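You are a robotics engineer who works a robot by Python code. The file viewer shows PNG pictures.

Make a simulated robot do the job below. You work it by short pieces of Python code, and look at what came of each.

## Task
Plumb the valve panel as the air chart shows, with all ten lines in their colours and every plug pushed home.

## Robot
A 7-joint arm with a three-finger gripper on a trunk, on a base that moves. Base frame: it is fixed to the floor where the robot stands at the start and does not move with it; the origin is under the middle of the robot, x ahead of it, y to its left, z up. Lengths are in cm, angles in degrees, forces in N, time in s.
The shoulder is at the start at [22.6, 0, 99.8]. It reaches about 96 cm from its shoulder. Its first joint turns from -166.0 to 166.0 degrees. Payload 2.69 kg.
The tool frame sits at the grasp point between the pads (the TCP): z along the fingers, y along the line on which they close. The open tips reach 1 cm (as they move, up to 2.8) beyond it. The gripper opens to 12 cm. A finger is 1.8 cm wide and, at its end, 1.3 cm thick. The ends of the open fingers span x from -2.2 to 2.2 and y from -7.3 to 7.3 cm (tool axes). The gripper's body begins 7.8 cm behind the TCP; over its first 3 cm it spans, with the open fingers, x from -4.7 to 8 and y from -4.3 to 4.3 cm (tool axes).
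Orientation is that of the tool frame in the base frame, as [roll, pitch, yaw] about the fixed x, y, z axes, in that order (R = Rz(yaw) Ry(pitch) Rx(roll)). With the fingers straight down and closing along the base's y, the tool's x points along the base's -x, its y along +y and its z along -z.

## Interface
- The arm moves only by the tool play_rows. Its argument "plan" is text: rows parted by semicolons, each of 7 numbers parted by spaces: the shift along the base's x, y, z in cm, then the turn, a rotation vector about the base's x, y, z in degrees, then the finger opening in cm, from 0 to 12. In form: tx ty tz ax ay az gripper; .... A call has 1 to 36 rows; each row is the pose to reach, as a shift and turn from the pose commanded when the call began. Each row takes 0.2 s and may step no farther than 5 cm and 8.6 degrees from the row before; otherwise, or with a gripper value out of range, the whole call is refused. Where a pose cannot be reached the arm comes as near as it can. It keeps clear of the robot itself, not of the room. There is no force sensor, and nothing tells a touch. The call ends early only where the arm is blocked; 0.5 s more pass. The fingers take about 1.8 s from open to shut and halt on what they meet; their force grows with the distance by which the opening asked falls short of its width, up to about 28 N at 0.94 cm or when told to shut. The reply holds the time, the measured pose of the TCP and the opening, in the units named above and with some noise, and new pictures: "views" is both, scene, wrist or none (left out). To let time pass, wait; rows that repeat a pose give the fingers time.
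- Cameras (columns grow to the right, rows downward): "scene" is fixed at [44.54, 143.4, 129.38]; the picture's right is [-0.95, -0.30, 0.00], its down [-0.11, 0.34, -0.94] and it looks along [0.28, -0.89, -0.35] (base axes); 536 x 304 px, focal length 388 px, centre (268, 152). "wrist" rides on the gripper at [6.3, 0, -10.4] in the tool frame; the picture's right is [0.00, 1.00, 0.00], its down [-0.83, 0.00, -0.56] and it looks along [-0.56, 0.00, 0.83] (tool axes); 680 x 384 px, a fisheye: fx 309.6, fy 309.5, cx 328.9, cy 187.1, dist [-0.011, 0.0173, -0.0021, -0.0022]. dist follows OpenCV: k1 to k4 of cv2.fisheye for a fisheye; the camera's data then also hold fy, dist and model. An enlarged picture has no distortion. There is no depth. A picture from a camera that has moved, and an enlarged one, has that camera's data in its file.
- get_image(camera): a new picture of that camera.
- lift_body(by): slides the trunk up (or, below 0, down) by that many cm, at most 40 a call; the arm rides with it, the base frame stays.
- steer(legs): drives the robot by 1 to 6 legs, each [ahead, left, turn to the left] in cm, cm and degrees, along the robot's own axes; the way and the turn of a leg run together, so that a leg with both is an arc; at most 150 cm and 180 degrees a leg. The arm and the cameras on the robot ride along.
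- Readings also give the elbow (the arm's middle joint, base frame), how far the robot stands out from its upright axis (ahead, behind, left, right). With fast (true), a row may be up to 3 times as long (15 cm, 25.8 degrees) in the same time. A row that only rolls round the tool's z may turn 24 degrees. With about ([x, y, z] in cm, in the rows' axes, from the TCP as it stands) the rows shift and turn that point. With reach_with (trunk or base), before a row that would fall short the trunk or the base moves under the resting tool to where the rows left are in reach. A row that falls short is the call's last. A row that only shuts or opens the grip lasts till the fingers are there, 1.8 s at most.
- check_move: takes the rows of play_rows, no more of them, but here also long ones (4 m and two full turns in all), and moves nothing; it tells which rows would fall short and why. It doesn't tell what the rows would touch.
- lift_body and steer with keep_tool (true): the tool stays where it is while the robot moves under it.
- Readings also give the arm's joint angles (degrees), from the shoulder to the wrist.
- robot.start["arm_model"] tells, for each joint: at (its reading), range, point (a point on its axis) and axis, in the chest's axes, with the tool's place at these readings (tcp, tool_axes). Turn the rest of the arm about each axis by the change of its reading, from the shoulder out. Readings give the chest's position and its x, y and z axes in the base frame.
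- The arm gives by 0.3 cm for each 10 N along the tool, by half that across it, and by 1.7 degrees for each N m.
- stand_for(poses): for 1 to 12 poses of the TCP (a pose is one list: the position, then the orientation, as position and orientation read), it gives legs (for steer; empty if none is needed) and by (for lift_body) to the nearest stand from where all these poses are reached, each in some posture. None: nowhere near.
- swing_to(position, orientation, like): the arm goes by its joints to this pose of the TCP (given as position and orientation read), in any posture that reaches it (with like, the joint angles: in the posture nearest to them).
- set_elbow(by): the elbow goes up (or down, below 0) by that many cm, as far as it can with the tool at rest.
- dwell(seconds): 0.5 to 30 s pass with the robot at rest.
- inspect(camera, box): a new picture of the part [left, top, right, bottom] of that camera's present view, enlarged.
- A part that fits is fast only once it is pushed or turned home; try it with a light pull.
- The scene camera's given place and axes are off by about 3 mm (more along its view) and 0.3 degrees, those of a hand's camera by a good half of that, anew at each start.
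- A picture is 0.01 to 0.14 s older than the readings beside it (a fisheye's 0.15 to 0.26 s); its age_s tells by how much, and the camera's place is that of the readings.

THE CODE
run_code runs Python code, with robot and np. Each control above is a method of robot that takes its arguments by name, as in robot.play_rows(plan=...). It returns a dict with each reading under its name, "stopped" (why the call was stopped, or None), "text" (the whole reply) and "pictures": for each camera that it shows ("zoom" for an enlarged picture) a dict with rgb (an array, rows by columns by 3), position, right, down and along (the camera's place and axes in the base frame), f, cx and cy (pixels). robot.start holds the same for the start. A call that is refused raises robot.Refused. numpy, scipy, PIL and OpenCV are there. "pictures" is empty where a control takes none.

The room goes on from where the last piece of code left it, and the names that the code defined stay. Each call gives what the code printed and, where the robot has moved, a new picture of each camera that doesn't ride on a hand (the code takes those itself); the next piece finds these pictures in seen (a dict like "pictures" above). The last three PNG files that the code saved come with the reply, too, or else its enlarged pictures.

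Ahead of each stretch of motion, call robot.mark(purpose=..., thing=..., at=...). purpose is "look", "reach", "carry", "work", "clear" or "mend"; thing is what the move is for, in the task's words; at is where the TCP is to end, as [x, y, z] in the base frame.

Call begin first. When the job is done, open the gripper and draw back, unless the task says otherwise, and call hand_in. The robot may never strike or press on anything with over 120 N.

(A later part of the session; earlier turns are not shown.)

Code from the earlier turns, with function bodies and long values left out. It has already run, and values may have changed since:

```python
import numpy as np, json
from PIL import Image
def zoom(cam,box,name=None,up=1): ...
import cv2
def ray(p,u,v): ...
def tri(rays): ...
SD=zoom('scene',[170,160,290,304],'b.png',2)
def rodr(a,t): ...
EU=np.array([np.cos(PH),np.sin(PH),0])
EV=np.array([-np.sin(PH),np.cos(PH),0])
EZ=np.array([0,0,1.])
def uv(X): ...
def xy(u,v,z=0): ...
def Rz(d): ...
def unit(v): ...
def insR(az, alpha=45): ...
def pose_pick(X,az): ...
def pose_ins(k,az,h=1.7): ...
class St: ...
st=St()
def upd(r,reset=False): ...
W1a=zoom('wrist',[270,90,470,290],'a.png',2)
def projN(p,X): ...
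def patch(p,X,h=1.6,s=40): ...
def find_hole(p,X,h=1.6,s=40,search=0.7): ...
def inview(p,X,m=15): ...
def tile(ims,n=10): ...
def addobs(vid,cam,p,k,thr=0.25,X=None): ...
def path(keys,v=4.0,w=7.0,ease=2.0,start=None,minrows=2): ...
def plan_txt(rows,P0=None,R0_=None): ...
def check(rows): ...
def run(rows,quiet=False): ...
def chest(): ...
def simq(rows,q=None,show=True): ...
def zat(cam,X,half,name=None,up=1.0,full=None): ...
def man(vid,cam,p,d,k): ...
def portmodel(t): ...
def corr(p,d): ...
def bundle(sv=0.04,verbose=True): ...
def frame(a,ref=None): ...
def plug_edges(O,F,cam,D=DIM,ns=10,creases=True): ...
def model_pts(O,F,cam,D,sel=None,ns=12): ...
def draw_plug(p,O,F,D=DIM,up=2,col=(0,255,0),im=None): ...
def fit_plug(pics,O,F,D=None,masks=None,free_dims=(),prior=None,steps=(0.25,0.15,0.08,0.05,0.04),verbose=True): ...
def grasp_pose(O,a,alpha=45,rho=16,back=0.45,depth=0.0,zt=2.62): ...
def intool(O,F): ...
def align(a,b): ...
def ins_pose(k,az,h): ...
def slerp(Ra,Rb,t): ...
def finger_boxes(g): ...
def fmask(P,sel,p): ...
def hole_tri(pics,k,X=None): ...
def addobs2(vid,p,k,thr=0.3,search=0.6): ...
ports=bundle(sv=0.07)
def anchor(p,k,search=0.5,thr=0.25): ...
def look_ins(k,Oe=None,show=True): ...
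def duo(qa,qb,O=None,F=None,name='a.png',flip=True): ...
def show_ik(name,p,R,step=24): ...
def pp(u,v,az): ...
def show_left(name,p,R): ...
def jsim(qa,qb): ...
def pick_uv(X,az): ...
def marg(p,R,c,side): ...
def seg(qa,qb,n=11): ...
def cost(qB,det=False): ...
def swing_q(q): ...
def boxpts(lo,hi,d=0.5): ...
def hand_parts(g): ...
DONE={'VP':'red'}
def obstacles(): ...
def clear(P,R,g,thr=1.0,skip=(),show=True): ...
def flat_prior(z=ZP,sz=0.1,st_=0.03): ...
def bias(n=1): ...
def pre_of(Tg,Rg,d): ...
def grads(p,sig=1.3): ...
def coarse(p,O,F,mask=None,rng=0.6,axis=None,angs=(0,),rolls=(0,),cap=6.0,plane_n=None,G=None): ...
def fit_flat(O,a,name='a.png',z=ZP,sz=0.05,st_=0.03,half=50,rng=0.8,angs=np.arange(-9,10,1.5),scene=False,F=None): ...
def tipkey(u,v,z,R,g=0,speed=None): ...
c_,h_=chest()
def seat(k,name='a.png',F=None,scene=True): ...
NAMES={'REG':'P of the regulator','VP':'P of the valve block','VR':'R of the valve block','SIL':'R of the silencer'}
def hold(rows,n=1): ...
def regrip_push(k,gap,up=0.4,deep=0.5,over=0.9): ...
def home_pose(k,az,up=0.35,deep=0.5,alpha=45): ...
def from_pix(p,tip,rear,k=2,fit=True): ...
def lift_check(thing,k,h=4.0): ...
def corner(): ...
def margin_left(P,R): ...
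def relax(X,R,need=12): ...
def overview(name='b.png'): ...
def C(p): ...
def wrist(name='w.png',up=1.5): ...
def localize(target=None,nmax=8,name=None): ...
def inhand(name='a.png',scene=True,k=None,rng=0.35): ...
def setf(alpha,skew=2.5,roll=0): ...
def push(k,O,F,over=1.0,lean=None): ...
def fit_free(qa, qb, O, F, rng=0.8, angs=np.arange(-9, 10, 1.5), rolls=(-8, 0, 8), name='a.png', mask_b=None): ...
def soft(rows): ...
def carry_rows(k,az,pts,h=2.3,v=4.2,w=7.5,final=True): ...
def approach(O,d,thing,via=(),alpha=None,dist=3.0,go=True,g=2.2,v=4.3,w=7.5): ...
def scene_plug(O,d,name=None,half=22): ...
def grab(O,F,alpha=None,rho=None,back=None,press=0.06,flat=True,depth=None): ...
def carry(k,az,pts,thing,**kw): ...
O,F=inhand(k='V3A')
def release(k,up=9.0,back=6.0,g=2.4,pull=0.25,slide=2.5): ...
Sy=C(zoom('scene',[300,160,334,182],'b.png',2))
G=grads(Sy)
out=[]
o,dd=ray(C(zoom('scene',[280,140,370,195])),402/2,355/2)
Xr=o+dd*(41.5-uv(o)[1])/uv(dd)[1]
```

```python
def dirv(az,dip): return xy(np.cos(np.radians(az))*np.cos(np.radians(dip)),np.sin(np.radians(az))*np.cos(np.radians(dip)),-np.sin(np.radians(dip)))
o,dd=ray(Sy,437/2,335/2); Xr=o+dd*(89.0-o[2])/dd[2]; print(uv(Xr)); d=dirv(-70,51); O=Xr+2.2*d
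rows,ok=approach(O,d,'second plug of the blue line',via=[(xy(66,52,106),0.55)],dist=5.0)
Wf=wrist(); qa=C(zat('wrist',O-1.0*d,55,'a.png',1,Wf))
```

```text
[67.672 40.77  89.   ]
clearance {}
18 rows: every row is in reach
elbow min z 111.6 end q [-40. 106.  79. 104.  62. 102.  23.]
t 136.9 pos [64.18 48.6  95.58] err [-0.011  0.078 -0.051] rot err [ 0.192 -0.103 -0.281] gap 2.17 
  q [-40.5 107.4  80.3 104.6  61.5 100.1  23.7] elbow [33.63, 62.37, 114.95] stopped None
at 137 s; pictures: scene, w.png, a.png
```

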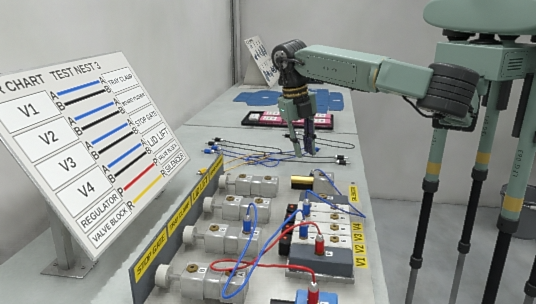

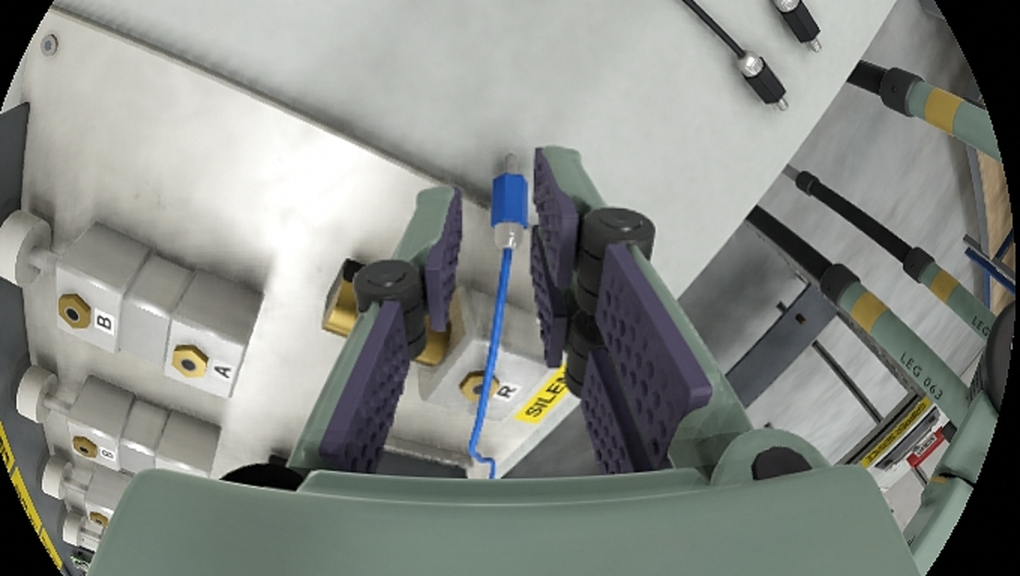

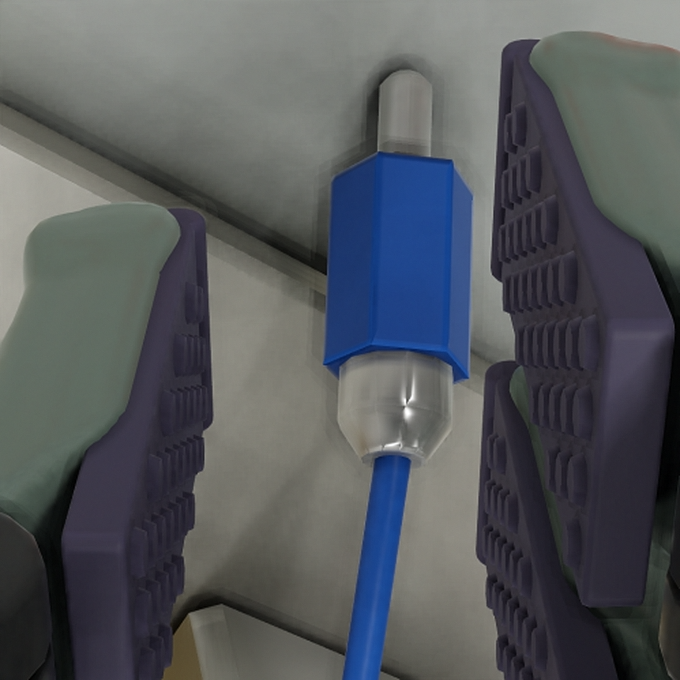

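```python
def ray_prior(p,pix,s,sg=0.04):
    o,dd=ray(p,*pix); return lambda O,F: np.cross(O+s*F[:,2]-o,dd)/sg
def fit_hang(qa,O,F,prior,rng=1.5,name='a.png',rolls=range(-25,31,7)):
    G=grads(qa); best=None
    for dp in (-10,-5,0,5,10):
        F2=rodr(st.R[:,1],np.radians(dp))@F
        r=coarse(qa,O-1.1*F[:,2]+1.1*F2[:,2],F2,fmask,rng,None,(-6,-2,2,6),rolls,G=G)
        if best is None or r[2]>best[2]: best=r+(dp,)
    print('score',round(best[2],2),best[3:])
    O2,F2,_=fit_plug([qa],best[0],best[1],masks=[fmask],prior=prior,steps=(0.08,0.06,0.05,0.04,0.03))
    a=uv(F2[:,2]); print('uv',uv(O2),'az',np.degrees(np.arctan2(a[1],a[0])).round(1),'dip',np.degrees(np.arcsin(-a[2])).round(1),'tip z',(O2+1.3*F2[:,2])[2].round(2))
    Image.fromarray(draw_plug(qa,O2,F2,up=1)).save(name); return O2,F2
O,F=fit_hang(qa,O,frame(d),ray_prior(Sy,(455/2,287/2),-3.25),rolls=range(-24,31,9))
Image.fromarray(draw_plug(Sy,O,F,up=2)[150:500,200:700]).save('b.png')
print('in tool',intool(O,F)[1][:,0])
```

```text
score 0.64 ((2, -6), 0)
fit O [61.607 48.095 87.009] axis [ 0.286 -0.597 -0.749] q [(59, 88, 0.005)] {}
uv [68.066 38.413 87.009] az -73.0 dip 48.5 tip z 86.04
in tool: front [-1.304  0.714  8.772] alpha 40.8 skew 2.6 roll 48.4
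in tool [ 0.181 -0.979 -0.097]
at 137 s; pictures: a.png, b.png
```

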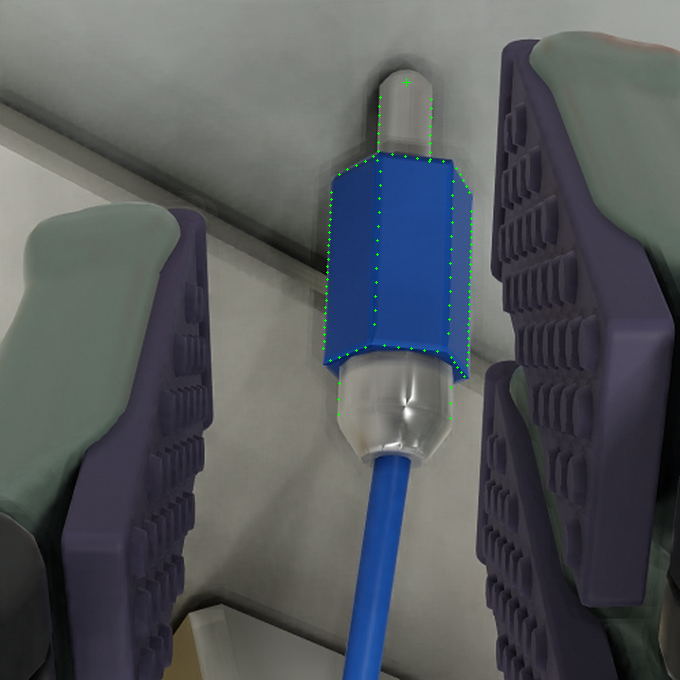

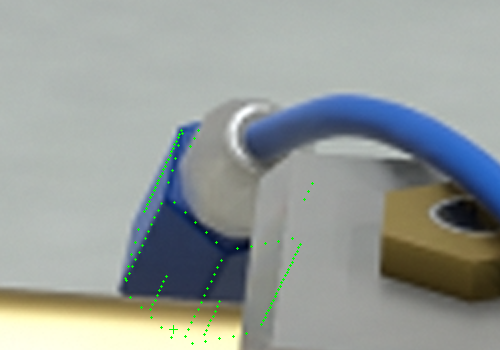

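```python
grab(O,F,flat=False,depth=0.22,back=0.25,rho=22)
Sx=overview()
Sy=C(zat('scene',ports['SGA']+2*EZ,60,'c.png',2))
```

```text
clearance {}
to [61.986 49.148 90.879] depth 0.22 bias [ 0.132 -0.016 -0.159]
t 139.5 pos [61.91 49.18 91.07] err [0.055 0.016 0.032] rot err [-0.005  0.043 -0.211] gap 1.55 
  q [-44.1 102.9  83.5 108.   62.6  97.9  24.5] elbow [31.91, 63.9, 111.73] stopped None
wrist score 0.52 (np.float64(-3.0), 5)
in tool: front [ 0.539 -0.011  3.818] alpha 40.1 skew -0.2 roll 27.5
in tool: front [ 0.539 -0.011  3.818] alpha 40.1 skew -0.2 roll 27.5
leading fingertip below the hex face by 0.33
at 140 s; pictures: scene, a.png, b.png, c.png
```

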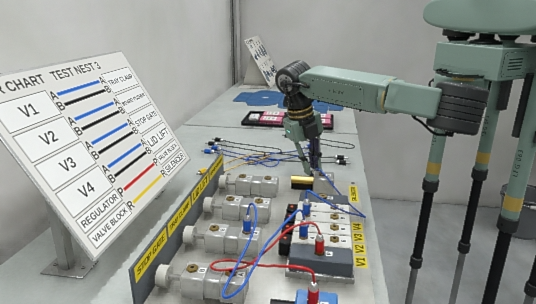

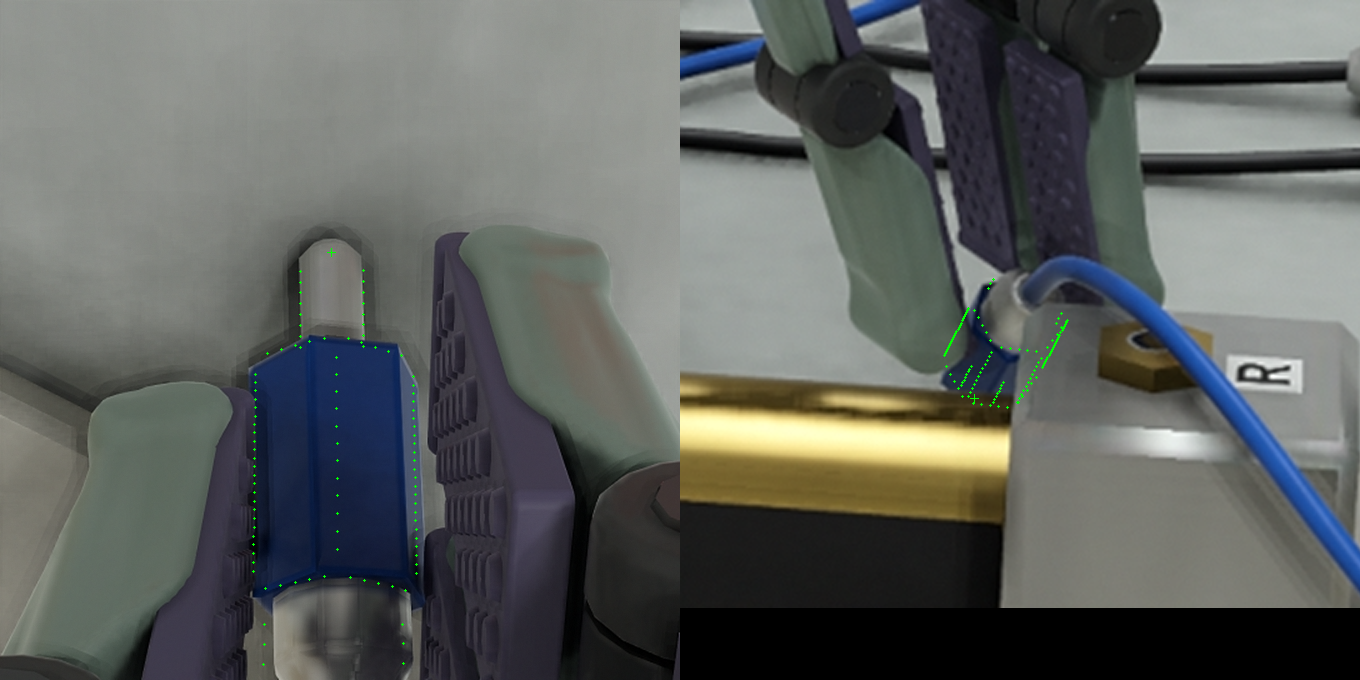

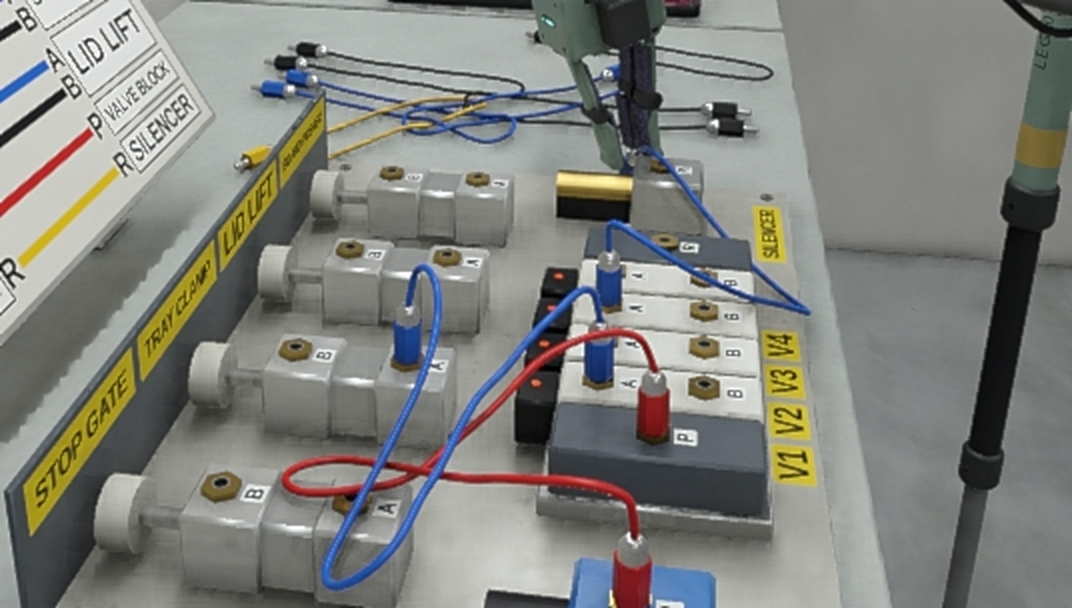

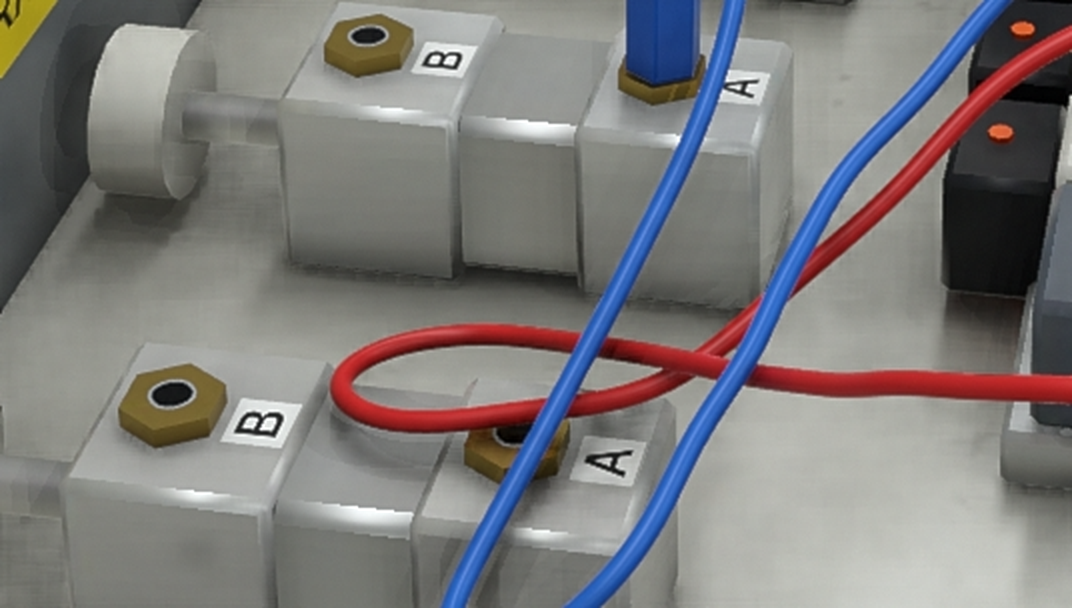

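```python
setf(40,0,18)
ok=carry('SGA',90,[(70,48,104,0.3),(77,70,111,0.8),(80.5,85,103,1.0)],'second blue plug',final=False)
upd(robot.dwell(seconds=0.5))
localize(); Wf=wrist(); O,F=inhand(scene=False,name=None)
qa=C(zat('wrist',ports['SGA']+2*EZ,90,'a.png',1.5,Wf)); Sx=overview()
```

```text
27 rows: would fall short: row 14 (row 14: joint 4 at its end (1 is at the shoulder); short by 0.7 cm and 3.0 degrees; another posture of the arm reaches the last pose; with reach_with the robot looks for a place from which the rows are in reach)
0 [-44. 103.  83. 108.  62.  98.  24.] 0.01 [ 32.  64. 112.]
5 [-51. 112.  71. 119.  71.  97.  21.] 0.0 [ 27.  62. 118.]
10 [-61. 115.  64. 139.  96.  91.  16.] 0.0 [ 22.  61. 120.]
15 [-72. 116.  63. 137. 112.  83.  37.] 0.0 [ 16.  59. 121.]
20 [-56. 122.  79. 100. 111.  88.  76.] 0.0 [ 25.  59. 123.]
25 [-31. 115. 101.  49. 102.  84. 108.] 0.01 [ 39.  60. 118.]
26 [-29. 114. 102.  43. 102.  84. 111.] 0.0 [ 40.  59. 117.]
elbow min z 112.0 end q [-29. 114. 102.  43. 102.  84. 111.]
clearance {'finger/SG': 0.19, 'finger/nutSGA': 0.51}
t 140.0 pos [61.91 49.18 91.06] err [0.055 0.016 0.022] rot err [-0.005  0.043 -0.211] gap 1.55 
  q [-44.1 102.9  83.5 108.   62.6  97.9  24.5] elbow [31.91, 63.9, 111.73] stopped None
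localize {'BPA': np.float64(0.001)} 
  shift uv [0.099 0.005 0.048] in cam [-0.07  -0.005 -0.084] turn [-0.006 -0.033  0.007]
wrist score 0.53 (np.float64(0.0), 0)
in tool: front [ 0.514 -0.011  3.886] alpha 40.2 skew -0.0 roll 13.0
in tool: front [ 0.514 -0.011  3.886] alpha 40.2 skew -0.0 roll 13.0
at 140 s; pictures: scene, w.png, a.png, b.png
```

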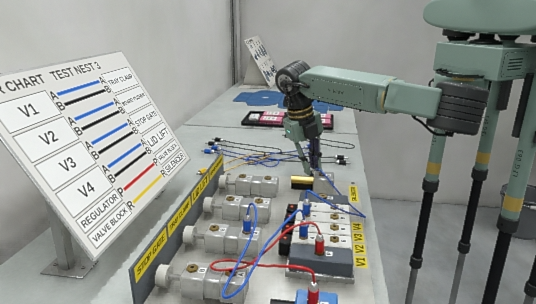

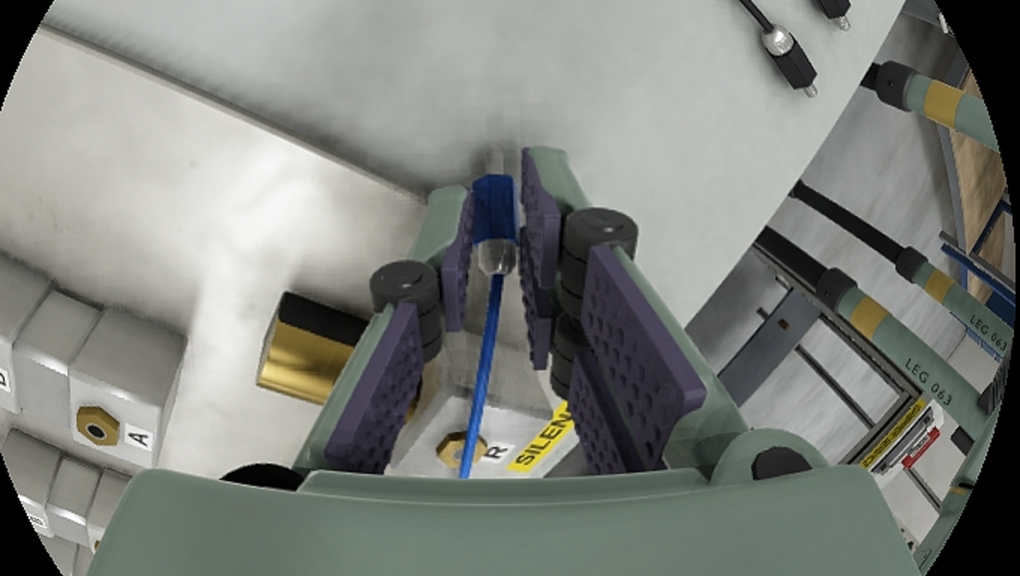

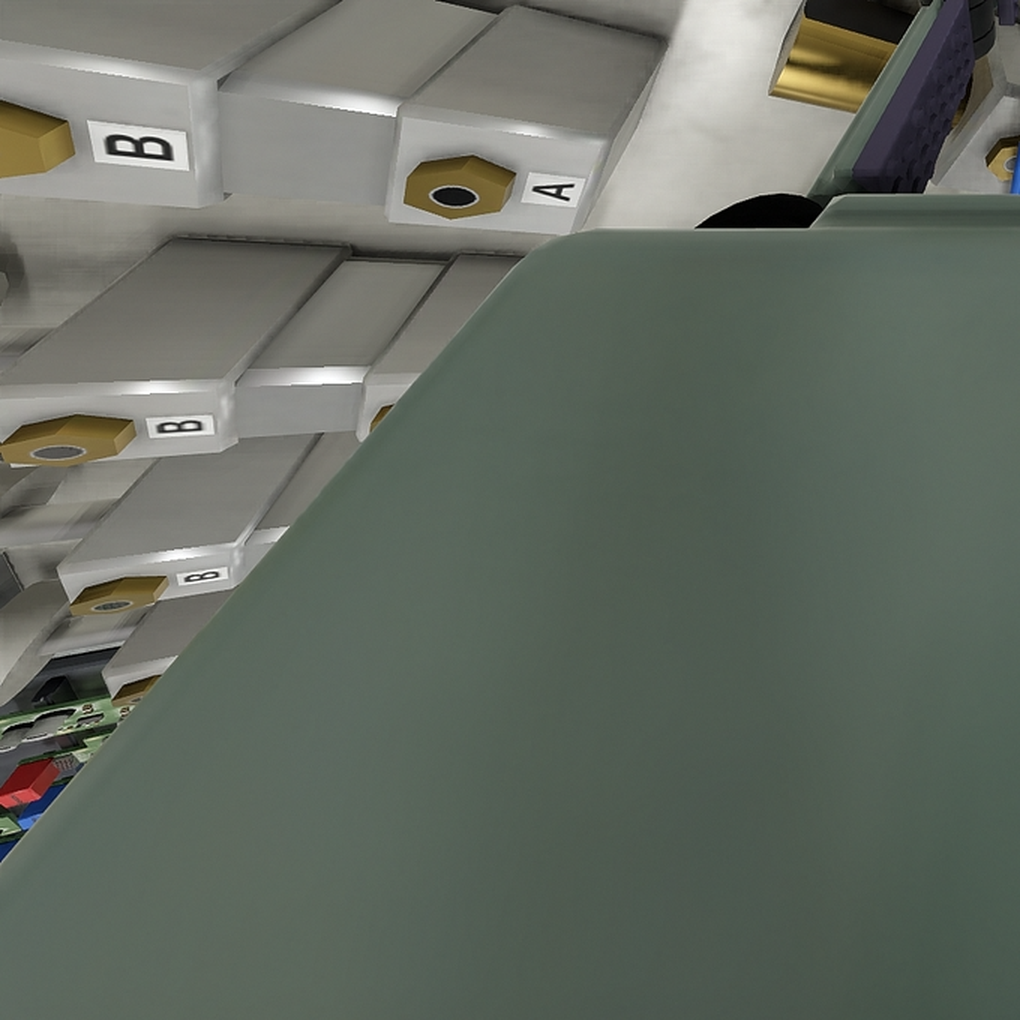

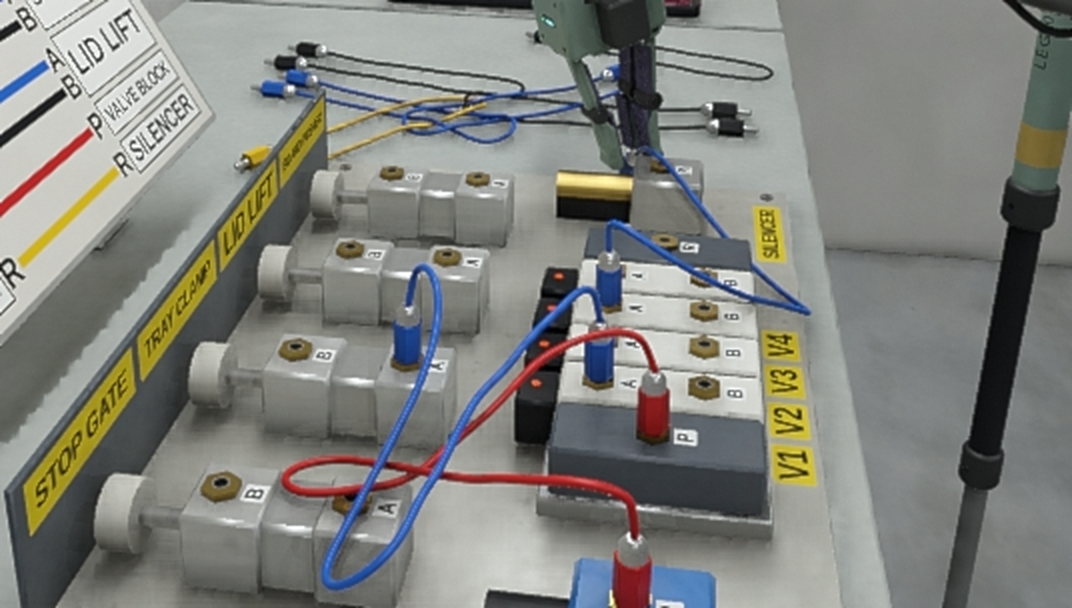

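```python
def relax(X,R,need=10):
    out=unit((X-(c_+Rz(h_)@np.array([10,0,0])))*[1,1,0]); best=None
    for t in range(0,61,6):
        R2=rodr(unit(np.cross(R[:,2],out+0.3*EZ)),np.radians(t))@R; m=margin_left(X-R2@st.o,R2); sc=min(m,need)-0.12*t
        if best is None or sc>best[0]: best=(sc,R2)
        if m>=need: break
    return best[1]
ok=carry('SGA',88,[(73,50,102,0.3),(78,68,108,0.8),(80.5,85,103,1.0)],'second blue plug',final=False)
if ok:
    upd(robot.dwell(seconds=0.5))
    localize(); Wf=wrist(); O,F=inhand(scene=False,name=None)
    qa=C(zat('wrist',ports['SGA']+2*EZ,90,'a.png',1.5,Wf)); Sx=overview()
```

```text
21 rows: every row is in reach
elbow min z 112.0 end q [-31. 112.  97.  46. 107.  85. 112.]
clearance {'finger/SG': 0.22, 'finger/nutSGA': 0.56}
t 144.8 pos [ 67.16  93.99 106.33] err [-0.056  0.083  0.032] rot err [ 0.166 -0.065 -0.114] gap 1.55 
  q [-30.9 108.3  87.5  45.9 115.9  88.8 113.9] elbow [39.04, 60.59, 114.79] stopped None
t 145.4 pos [ 67.14  94.   106.34] err [-0.076  0.093  0.042] rot err [ 0.066 -0.077 -0.114] gap 1.55 
  q [-30.9 108.3  87.5  45.8 115.9  88.8 113.9] elbow [39.04, 60.59, 114.79] stopped None
localize {} 
  shift uv [0. 0. 0.] in cam [0. 0. 0.] turn [0. 0. 0.]
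wrist score 0.51 (np.float64(-1.5), -5)
in tool: front [0.58  0.01  3.816] alpha 41.4 skew -1.6 roll 24.4
in tool: front [0.58  0.01  3.816] alpha 41.4 skew -1.6 roll 24.4
at 145 s; pictures: scene, w.png, a.png, b.png
```

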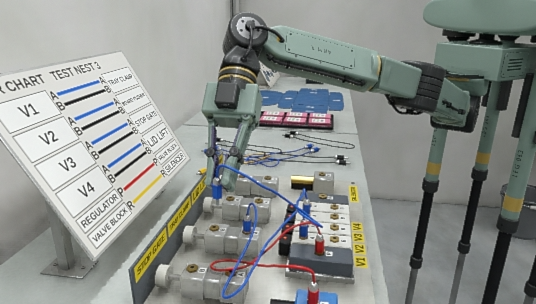

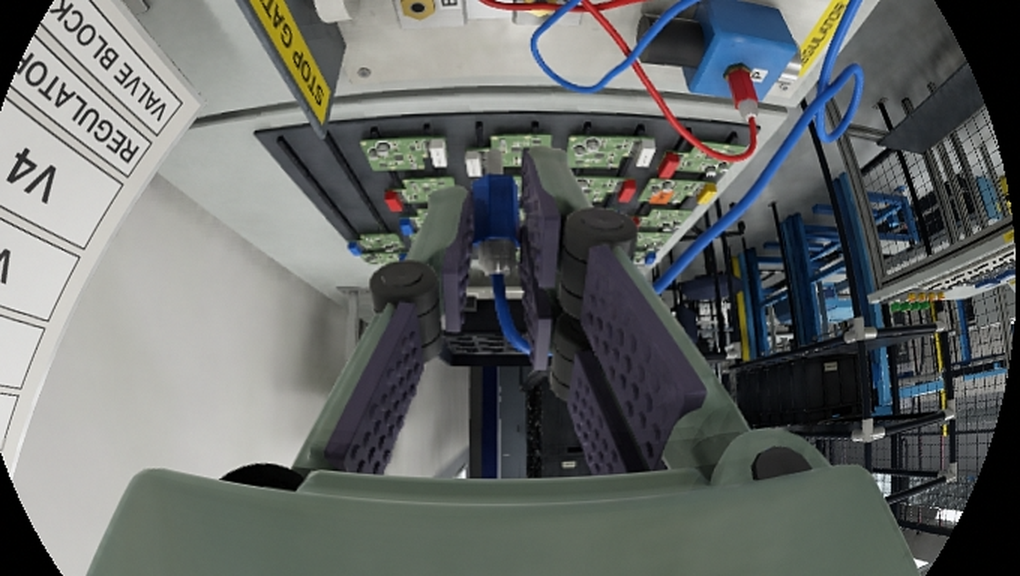

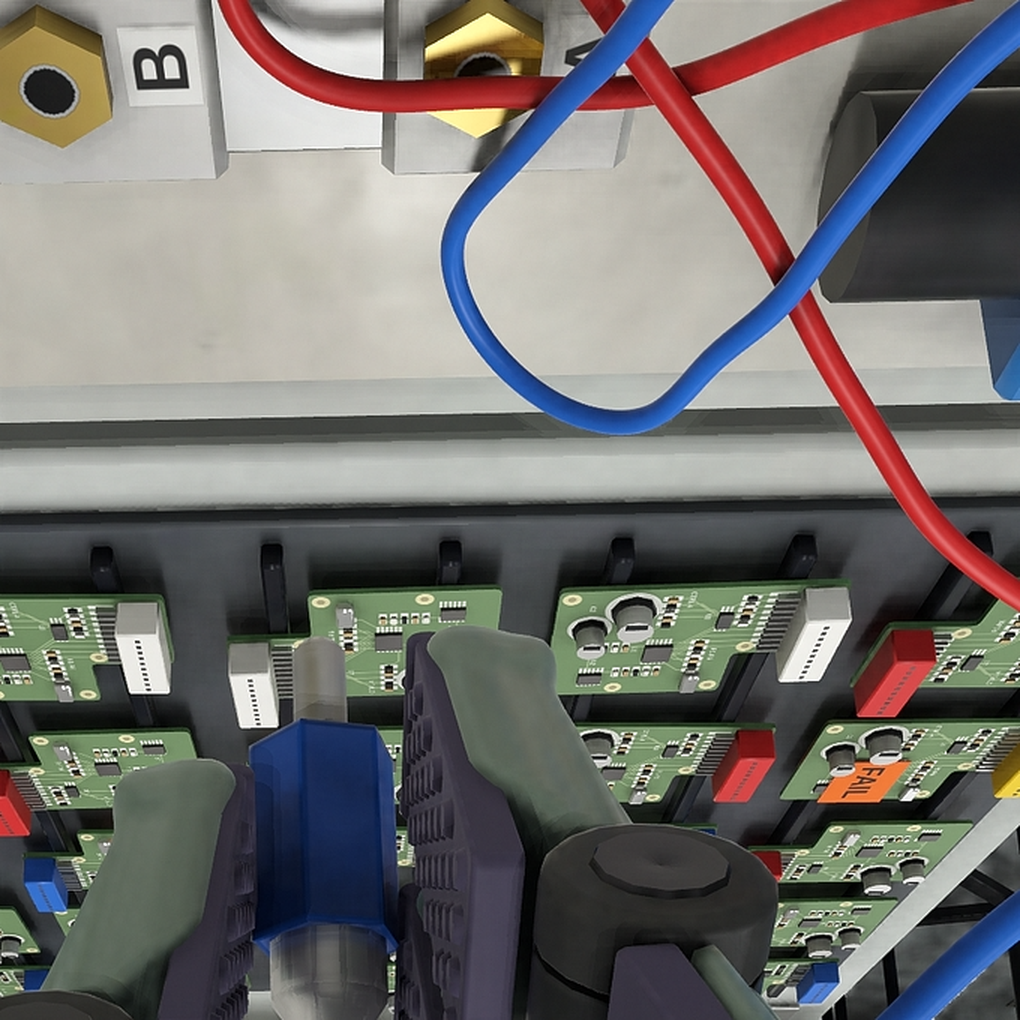

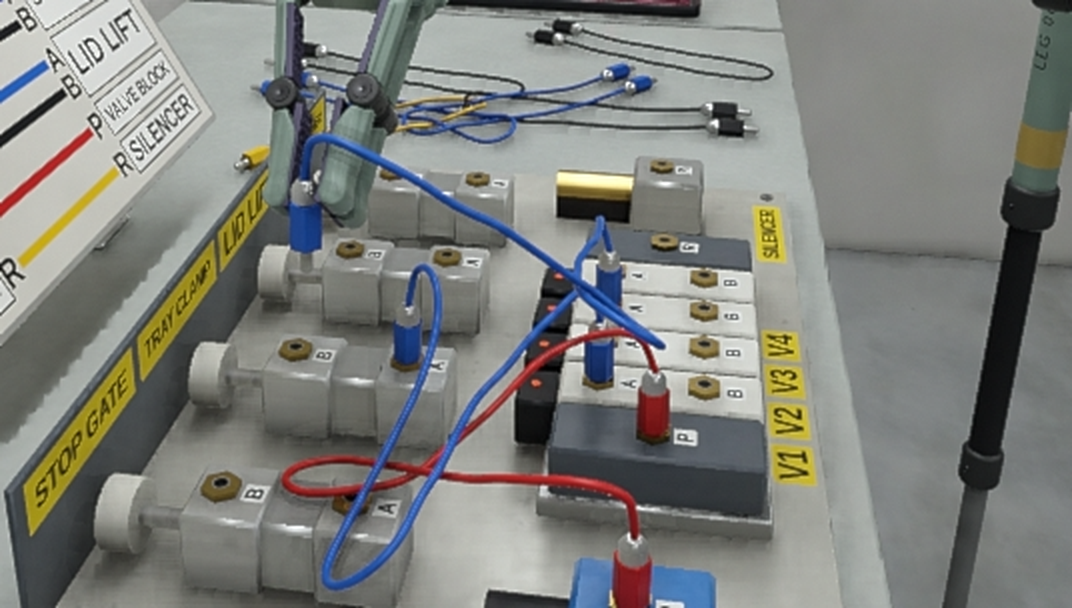

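```python
Sy=C(zat('scene',ports['SGA']+2*EZ,60))
def tri_curve(pa,pts_a,pb,poly_b):
    # for points in picture a, the crossing of their rays with a polyline seen in picture b
    poly=np.array(poly_b,float); dense=np.vstack([np.linspace(poly[i],poly[i+1],25) for i in range(len(poly)-1)]); rb=[ray(pb,*u) for u in dense]
    for u in pts_a:
        ra=ray(pa,*u); r=[tri([ra,x]) for x in rb]; X,e=min(r,key=lambda t:t[1][0]); print('  ',uv(X),round(e[0],2))
near=np.array([(335,385),(345,410),(390,424),(450,421),(520,411),(600,400),(670,380),(720,345),(800,280)])/2
print('red near leg'); tri_curve(qa,np.array([(232,10),(290,75),(380,96),(480,93),(600,95),(720,70)])/1.5,Sy,near)
farl=np.array([(345,370),(400,342),(480,332),(580,344),(700,362),(800,380),(950,384)])/2
print('red far leg'); tri_curve(qa,np.array([(600,5),(680,110),(780,265)])/1.5,Sy,farl)
bl=np.array([(735,10),(690,150),(620,300),(540,440),(455,600)])/2
print('blue leg'); tri_curve(qa,np.array([(650,5),(590,70),(520,150)])/1.5,Sy,bl)
q=C(W1a); X,e=tri([ray(q,716/2,1037/2),ray(C(SD),578/2,190/2)]); print('mid section',uv(X),e)
pt,_=patch(qa,ports['SGA']+2*EU-0.7*EZ,h=4,s=60); Image.fromarray(pt).save('a.png')
```

```text
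red near leg
   [81.85  86.101 91.132] 0.0
   [81.101 86.968 91.274] 0.01
   [79.812 87.181 91.454] 0.01
   [78.38  86.974 91.689] 0.01
   [76.743 86.766 92.032] 0.01
   [75.286 86.07  92.481] 0.0
red far leg
   [76.937 85.462 92.055] 0.02
   [75.741 86.428 92.728] 0.02
   [74.087 87.993 93.819] 0.01
blue leg
   [76.602 84.413 93.435] 0.01
   [77.065 85.886 92.645] 0.01
   [77.742 87.875 91.732] 0.01
mid section [82.972 61.476 89.168] [np.float64(0.34047113623162245), np.float64(0.34047113623163155)]
at 145 s; pictures: a.png
```

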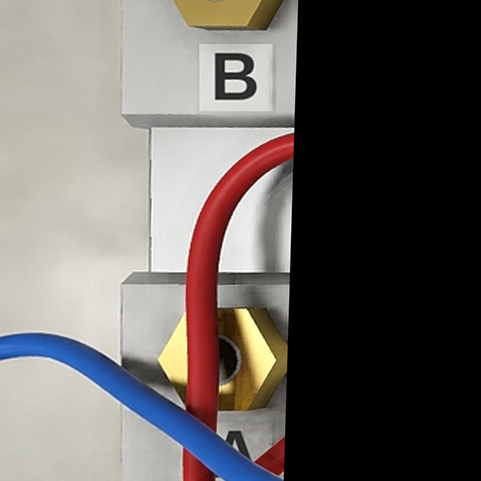

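```python
_inhand=inhand
def refit_roll():
    Wf=wrist(None); O=st.T+st.R@st.o; F=st.R@st.f; qa=C(zat('wrist',O+0.1*F[:,2],58,None,1,Wf))
    O,F,sc,an=coarse(qa,O,F,fmask,0.3,None,(-3,0,3),rolls=range(-30,30,5)); print('roll search',round(sc,2),an)
    st.o,st.f=st.R.T@(O-st.T),st.R.T@F
st.o=np.array([0.52,0,3.88]); setf(40,0,0); refit_roll(); O,F=inhand(scene=True)
def pinkey(u,v,z,az,speed=None):
    R=insR(az+8.55); R=align(R@st.f[:,2],-EZ)@R
    k=(xy(u,v,z+1.3)-R@st.o-(st.T-st.CP),R,0)
    return k if speed is None else k+(speed,)
keys=[pinkey(80.6,89.2,96,88),pinkey(80.6,89.3,91.25,88,1.5),pinkey(80.6,87.6,90.97,88,0.8),pinkey(80.6,84.2,90.9,92,0.9),pinkey(79.3,82.8,91.0,98,1.0),pinkey(75.6,83.0,91.2,100,1.0),pinkey(76.0,84.0,92.9,100,1.0),pinkey(78.3,87.0,92.9,97,1.2)]
rows=soft(path(keys,v=3,w=6,ease=1.5)); check(rows); simq(rows)
for k_ in keys: clear(k_[0],k_[1],1.55,thr=1.0)
```

```text
roll search 0.57 (-3, -15)
wrist score 0.57 (np.float64(1.5), 0)
in tool: front [0.542 0.009 3.907] alpha 40.9 skew -1.6 roll 45.0
scene score 0.69 slide 0.13 tip 0.0 weight 59.6
fit O [ 67.025  96.132 102.991] axis [ 0.038 -0.02  -0.999] q [(63, 88, 0.005), (58, 88, 0.005)] {}
in tool: front [0.504 0.013 4.022] alpha 41.6 skew -1.7 roll 46.9
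27 rows: every row is in reach
0 [-30. 107.  88.  44. 116.  88. 115.] 0.0 [ 40.  60. 114.]
5 [-30. 100.  92.  43. 120.  81. 113.] 0.0 [ 40.  62. 109.]
10 [-33. 101.  92.  54. 121.  85. 104.] 0.01 [ 38.  62. 110.]
15 [-35. 102.  93.  60. 120.  94.  93.] 0.0 [ 37.  62. 110.]
20 [-35. 103.  92.  57. 120.  93.  97.] 0.0 [ 37.  62. 111.]
25 [-31. 102.  93.  47. 120.  89. 103.] 0.0 [ 39.  62. 110.]
26 [-31. 102.  93.  47. 120.  89. 103.] 0.0 [ 39.  62. 110.]
clearance {}
clearance {'finger/nutSGA': 0.94}
clearance {'finger/nutSGA': 0.97}
clearance {}
clearance {}
clearance {}
clearance {}
clearance {}
at 145 s; pictures: scene, a.png
```

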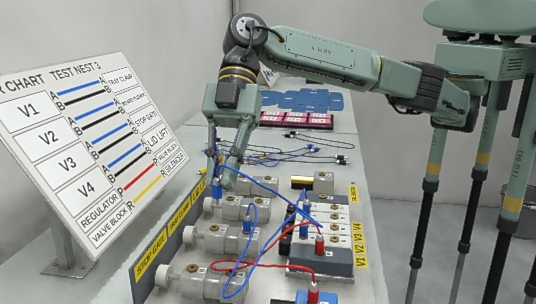

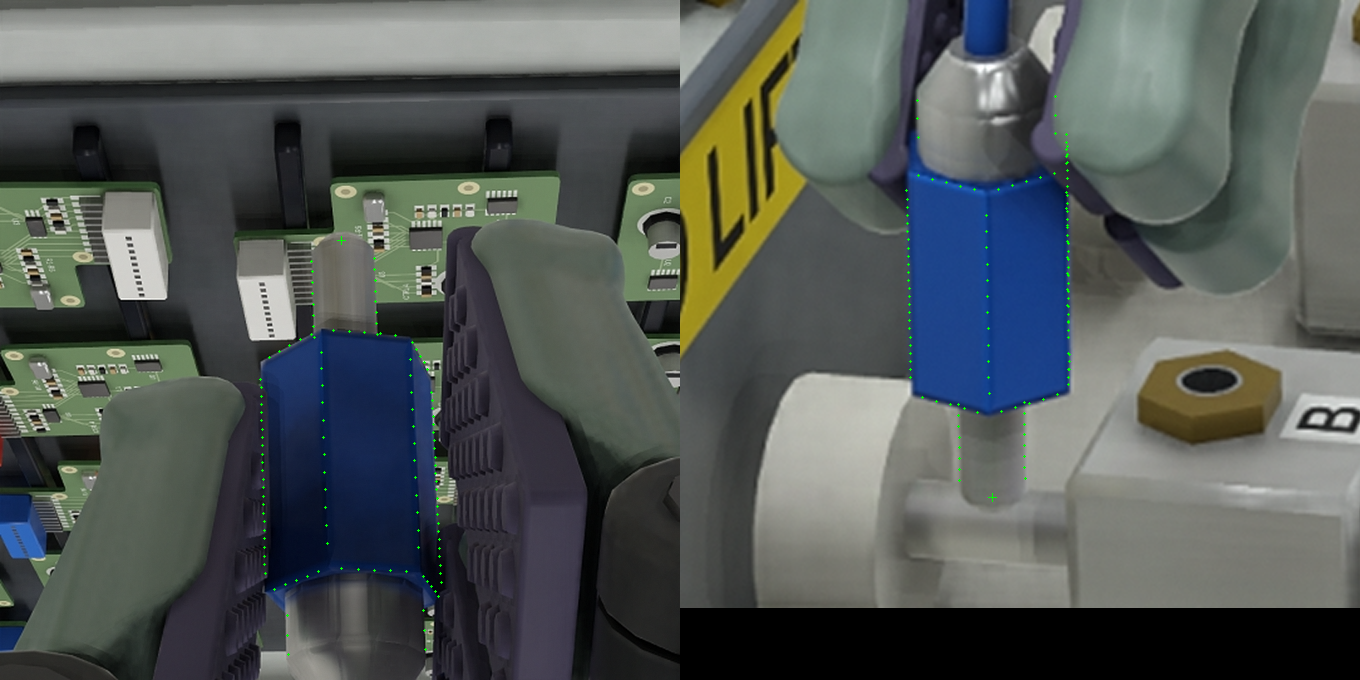

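```python
robot.mark(purpose='work',thing='brush the loops off port A of the stop gate',at=[float(x) for x in keys[-1][0]])
run(rows)
Wf=wrist(); Sy=C(zat('scene',ports['SGA']+2*EZ,60,'c.png',2))
O,F=inhand(k='SGA')
```

```text
t 150.9 pos [65.34 95.55 97.37] err [ 0.168  0.094 -0.082] rot err [-0.102  0.207 -0.174] gap 1.55 
  q [-30.9 102.4  93.   46.9 119.9  88.7 103.7] elbow [39.42, 61.52, 110.44] stopped None
localize {'SGB': np.float64(0.001)} 
  shift uv [-0.062  0.033  0.02 ] in cam [0.058 0.028 0.034] turn [-0.011  0.019  0.003]
wrist score 0.61 (np.float64(0.0), 5)
in tool: front [0.442 0.034 4.087] alpha 41.6 skew -1.4 roll 43.4
wrist only: tip-hole [-0.07   0.061  1.33 ]
scene score 0.48 slide -0.03 tip -3.0 weight 67.0
fit O [64.427 97.829 94.095] axis [-0.017  0.026 -1.   ] q [(58, 88, 0.005), (26, 88, 0.007)] {}
in tool: front [0.446 0.031 4.037] alpha 39.8 skew -1.2 roll 44.0
tip-hole [-0.07   0.065  1.366] tilt [-0.717  1.616]
at 151 s; pictures: scene, w.png, c.png, a.png
```

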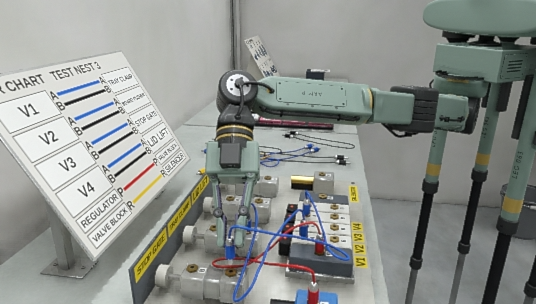

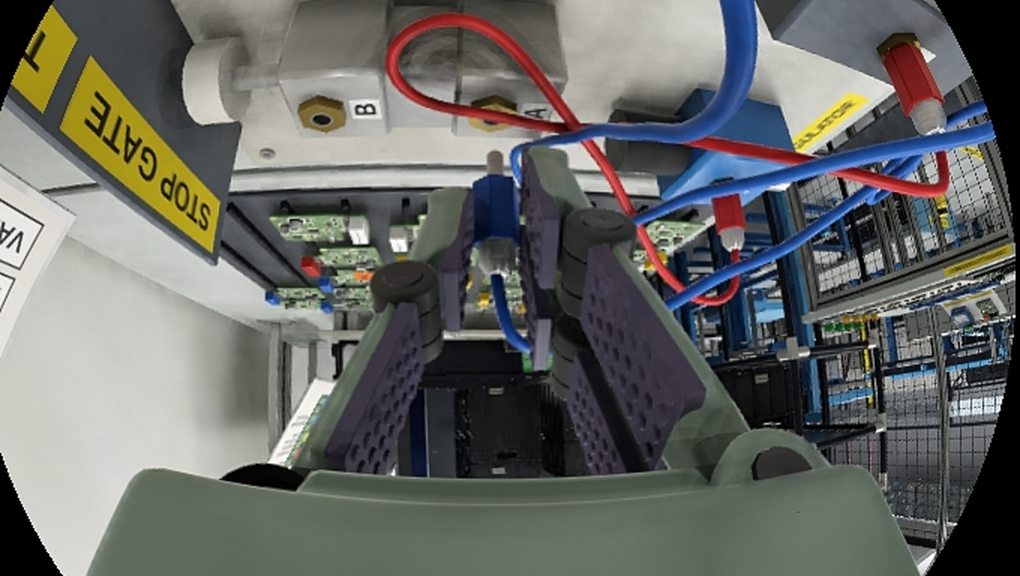

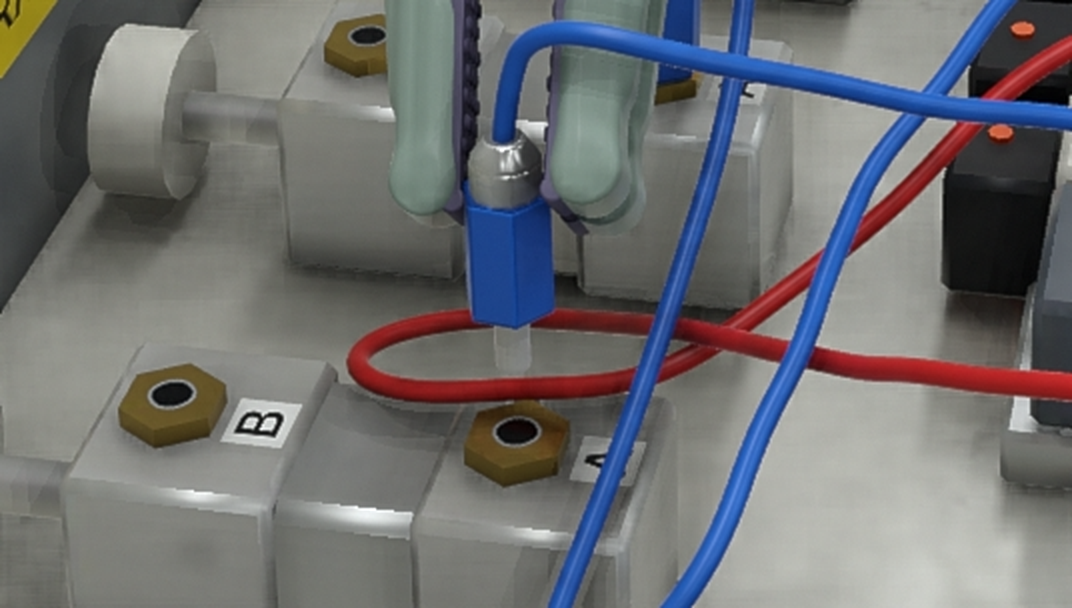

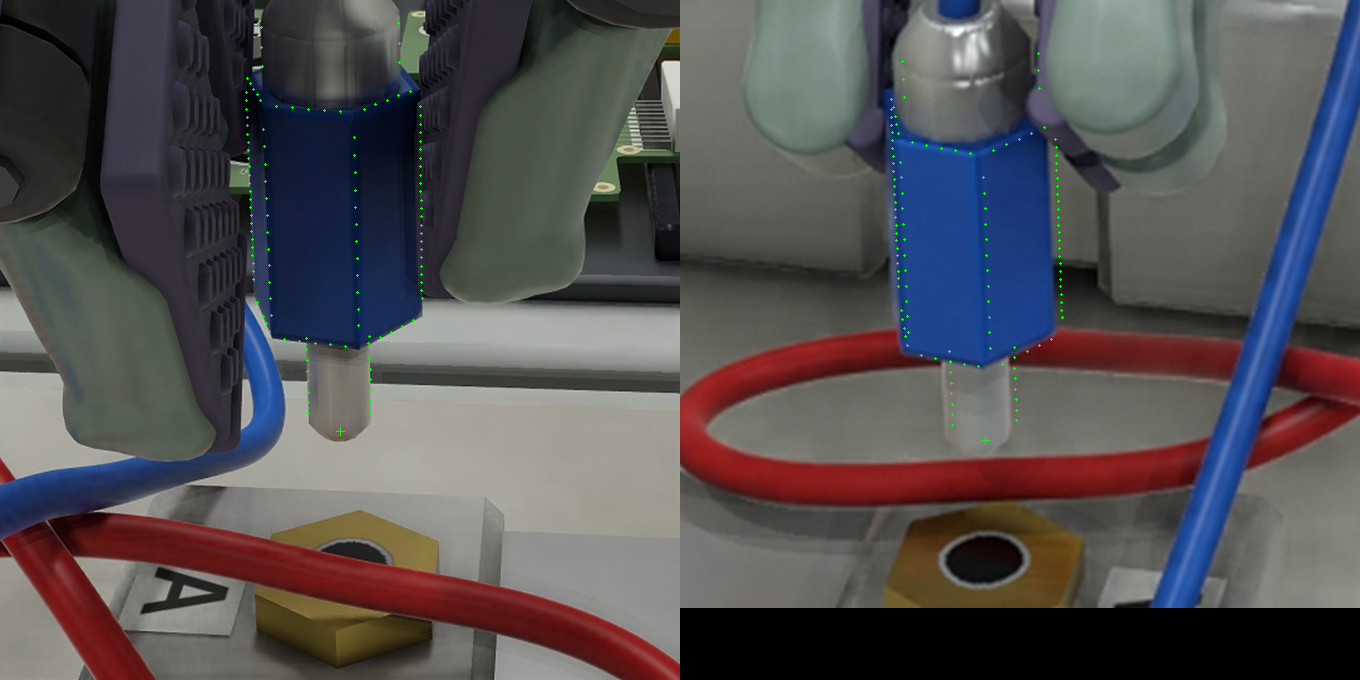

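```python
def nut_pts(k,R_=0.95):
    X=ports[k]; V=[X+R_*(np.cos(np.radians(90+60*i))*EU+np.sin(np.radians(90+60*i))*EV) for i in range(7)]
    P=np.vstack([np.linspace(V[i],V[i+1],12,endpoint=False) for i in range(6)])
    ring=np.array([X+0.42*(np.cos(t)*EU+np.sin(t)*EV) for t in np.linspace(0,6.28,30)])
    return np.vstack([P,ring])
def show_nut(p,k,up):
    im=cv2.resize(p['rgb'],None,fx=up,fy=up,interpolation=cv2.INTER_CUBIC)
    for u in (projN(p,nut_pts(k))+.5)*up-.5: cv2.circle(im,(int(round(u[0])),int(round(u[1]))),1,(0,255,0),-1)
    return im
qa,qb=st.qa,st.qb
A=show_nut(qa,'SGA',2)[::-1,::-1][900:1360,400:1000]; c=projN(qb,ports['SGA'])*4; B=show_nut(qb,'SGA',4)[-460:,int(c[0])-300:int(c[0])+300]
Image.fromarray(np.hstack([A,B])).save('b.png')
Os,Fs,sc,an=coarse(qb,O,F,fmask,0.2,None,(-1,0,1),rolls=(-3,0,3)); Os,Fs,_=fit_plug([qb],Os,Fs,masks=[fmask],steps=(0.05,0.04),prior=lambda O2,F2,O0=Os.copy():np.r_[((O2-O0)@qb['along'])/0.01,(F2[:,2]-F[:,2])/0.02])
print('scene only',round(sc,2),uv(Os+1.3*Fs[:,2]-ports['SGA']))
```

```text
fit O [64.499 97.849 94.102] axis [-0.022  0.036 -0.999] q [(57, 88, 0.003)] {}
scene only 0.66 [-0.     0.088  1.374]
at 151 s; pictures: b.png
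```

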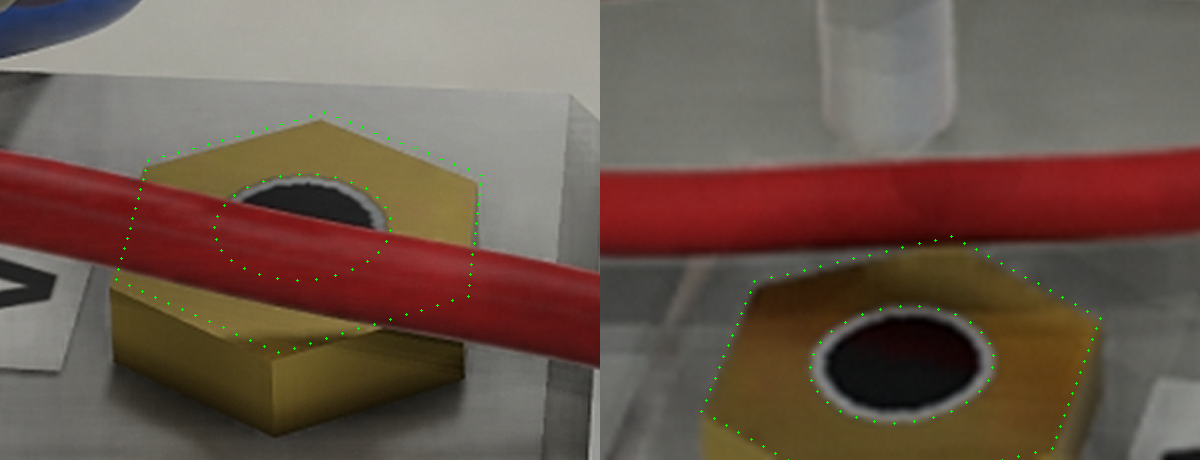

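```python
def start_push(k,O,F,h_stop=0.2):
    tip=O+1.3*F[:,2]; Rc=align(F[:,2],-EZ)
    T2=tip+Rc@(st.T-tip); h=(tip-ports[k])[2]+1.3; d=ports[k]-tip; d[2]=0
    st.Pal=st.CP+(T2-st.T)+d-h*EZ; st.Ral=Rc@st.CR; h1=min(1.7,h-0.15)
    robot.mark(purpose='work',thing='push the plug home in port '+NAMES[k],at=[float(x) for x in st.Pal])
    rows=path([(st.Pal+h1*EZ,st.Ral,0,0.4)],ease=0.8)+path([(st.Pal+h_stop*EZ,st.Ral,0,0.35)],ease=1.0,start=(st.Pal+h1*EZ,st.Ral,0))
    run(hold(rows,2))
def finish_push(lean=0,over=1.0):
    hd=unit(st.Ral[:,2]*[1,1,0]); Rl=rodr(unit(np.cross(hd,-EZ)),np.radians(lean))
    piv=st.Pal+st.Ral@st.o+0.6*EZ; st.Pal=piv+Rl@(st.Pal-piv); st.Ral=Rl@st.Ral
    run(hold(path([(st.Pal-over*EZ,st.Ral,0,0.35)],ease=1.0),2))
O2=O+0.05*EU; F2=align(F[:,2],unit(F[:,2]-0.01*EV))@F; O2=O2+1.3*(F[:,2]-F2[:,2])
start_push('SGA',O2,F2,h_stop=0.0); seat('SGA')
```

```text
t 153.4 pos [65.27 95.33 95.28] err [ 0.139 -0.14   0.448] rot err [ 0.56   0.072 -0.363] gap 1.44 
  q [-32.3 100.9  93.3  49.5 120.   87.6 101.5] elbow [38.8, 61.74, 109.1] stopped None
front by hand [ 0.165 -0.466  0.559]
scene gap 0.61 score 0.67 roll 8
at 153 s; pictures: scene, a.png
```

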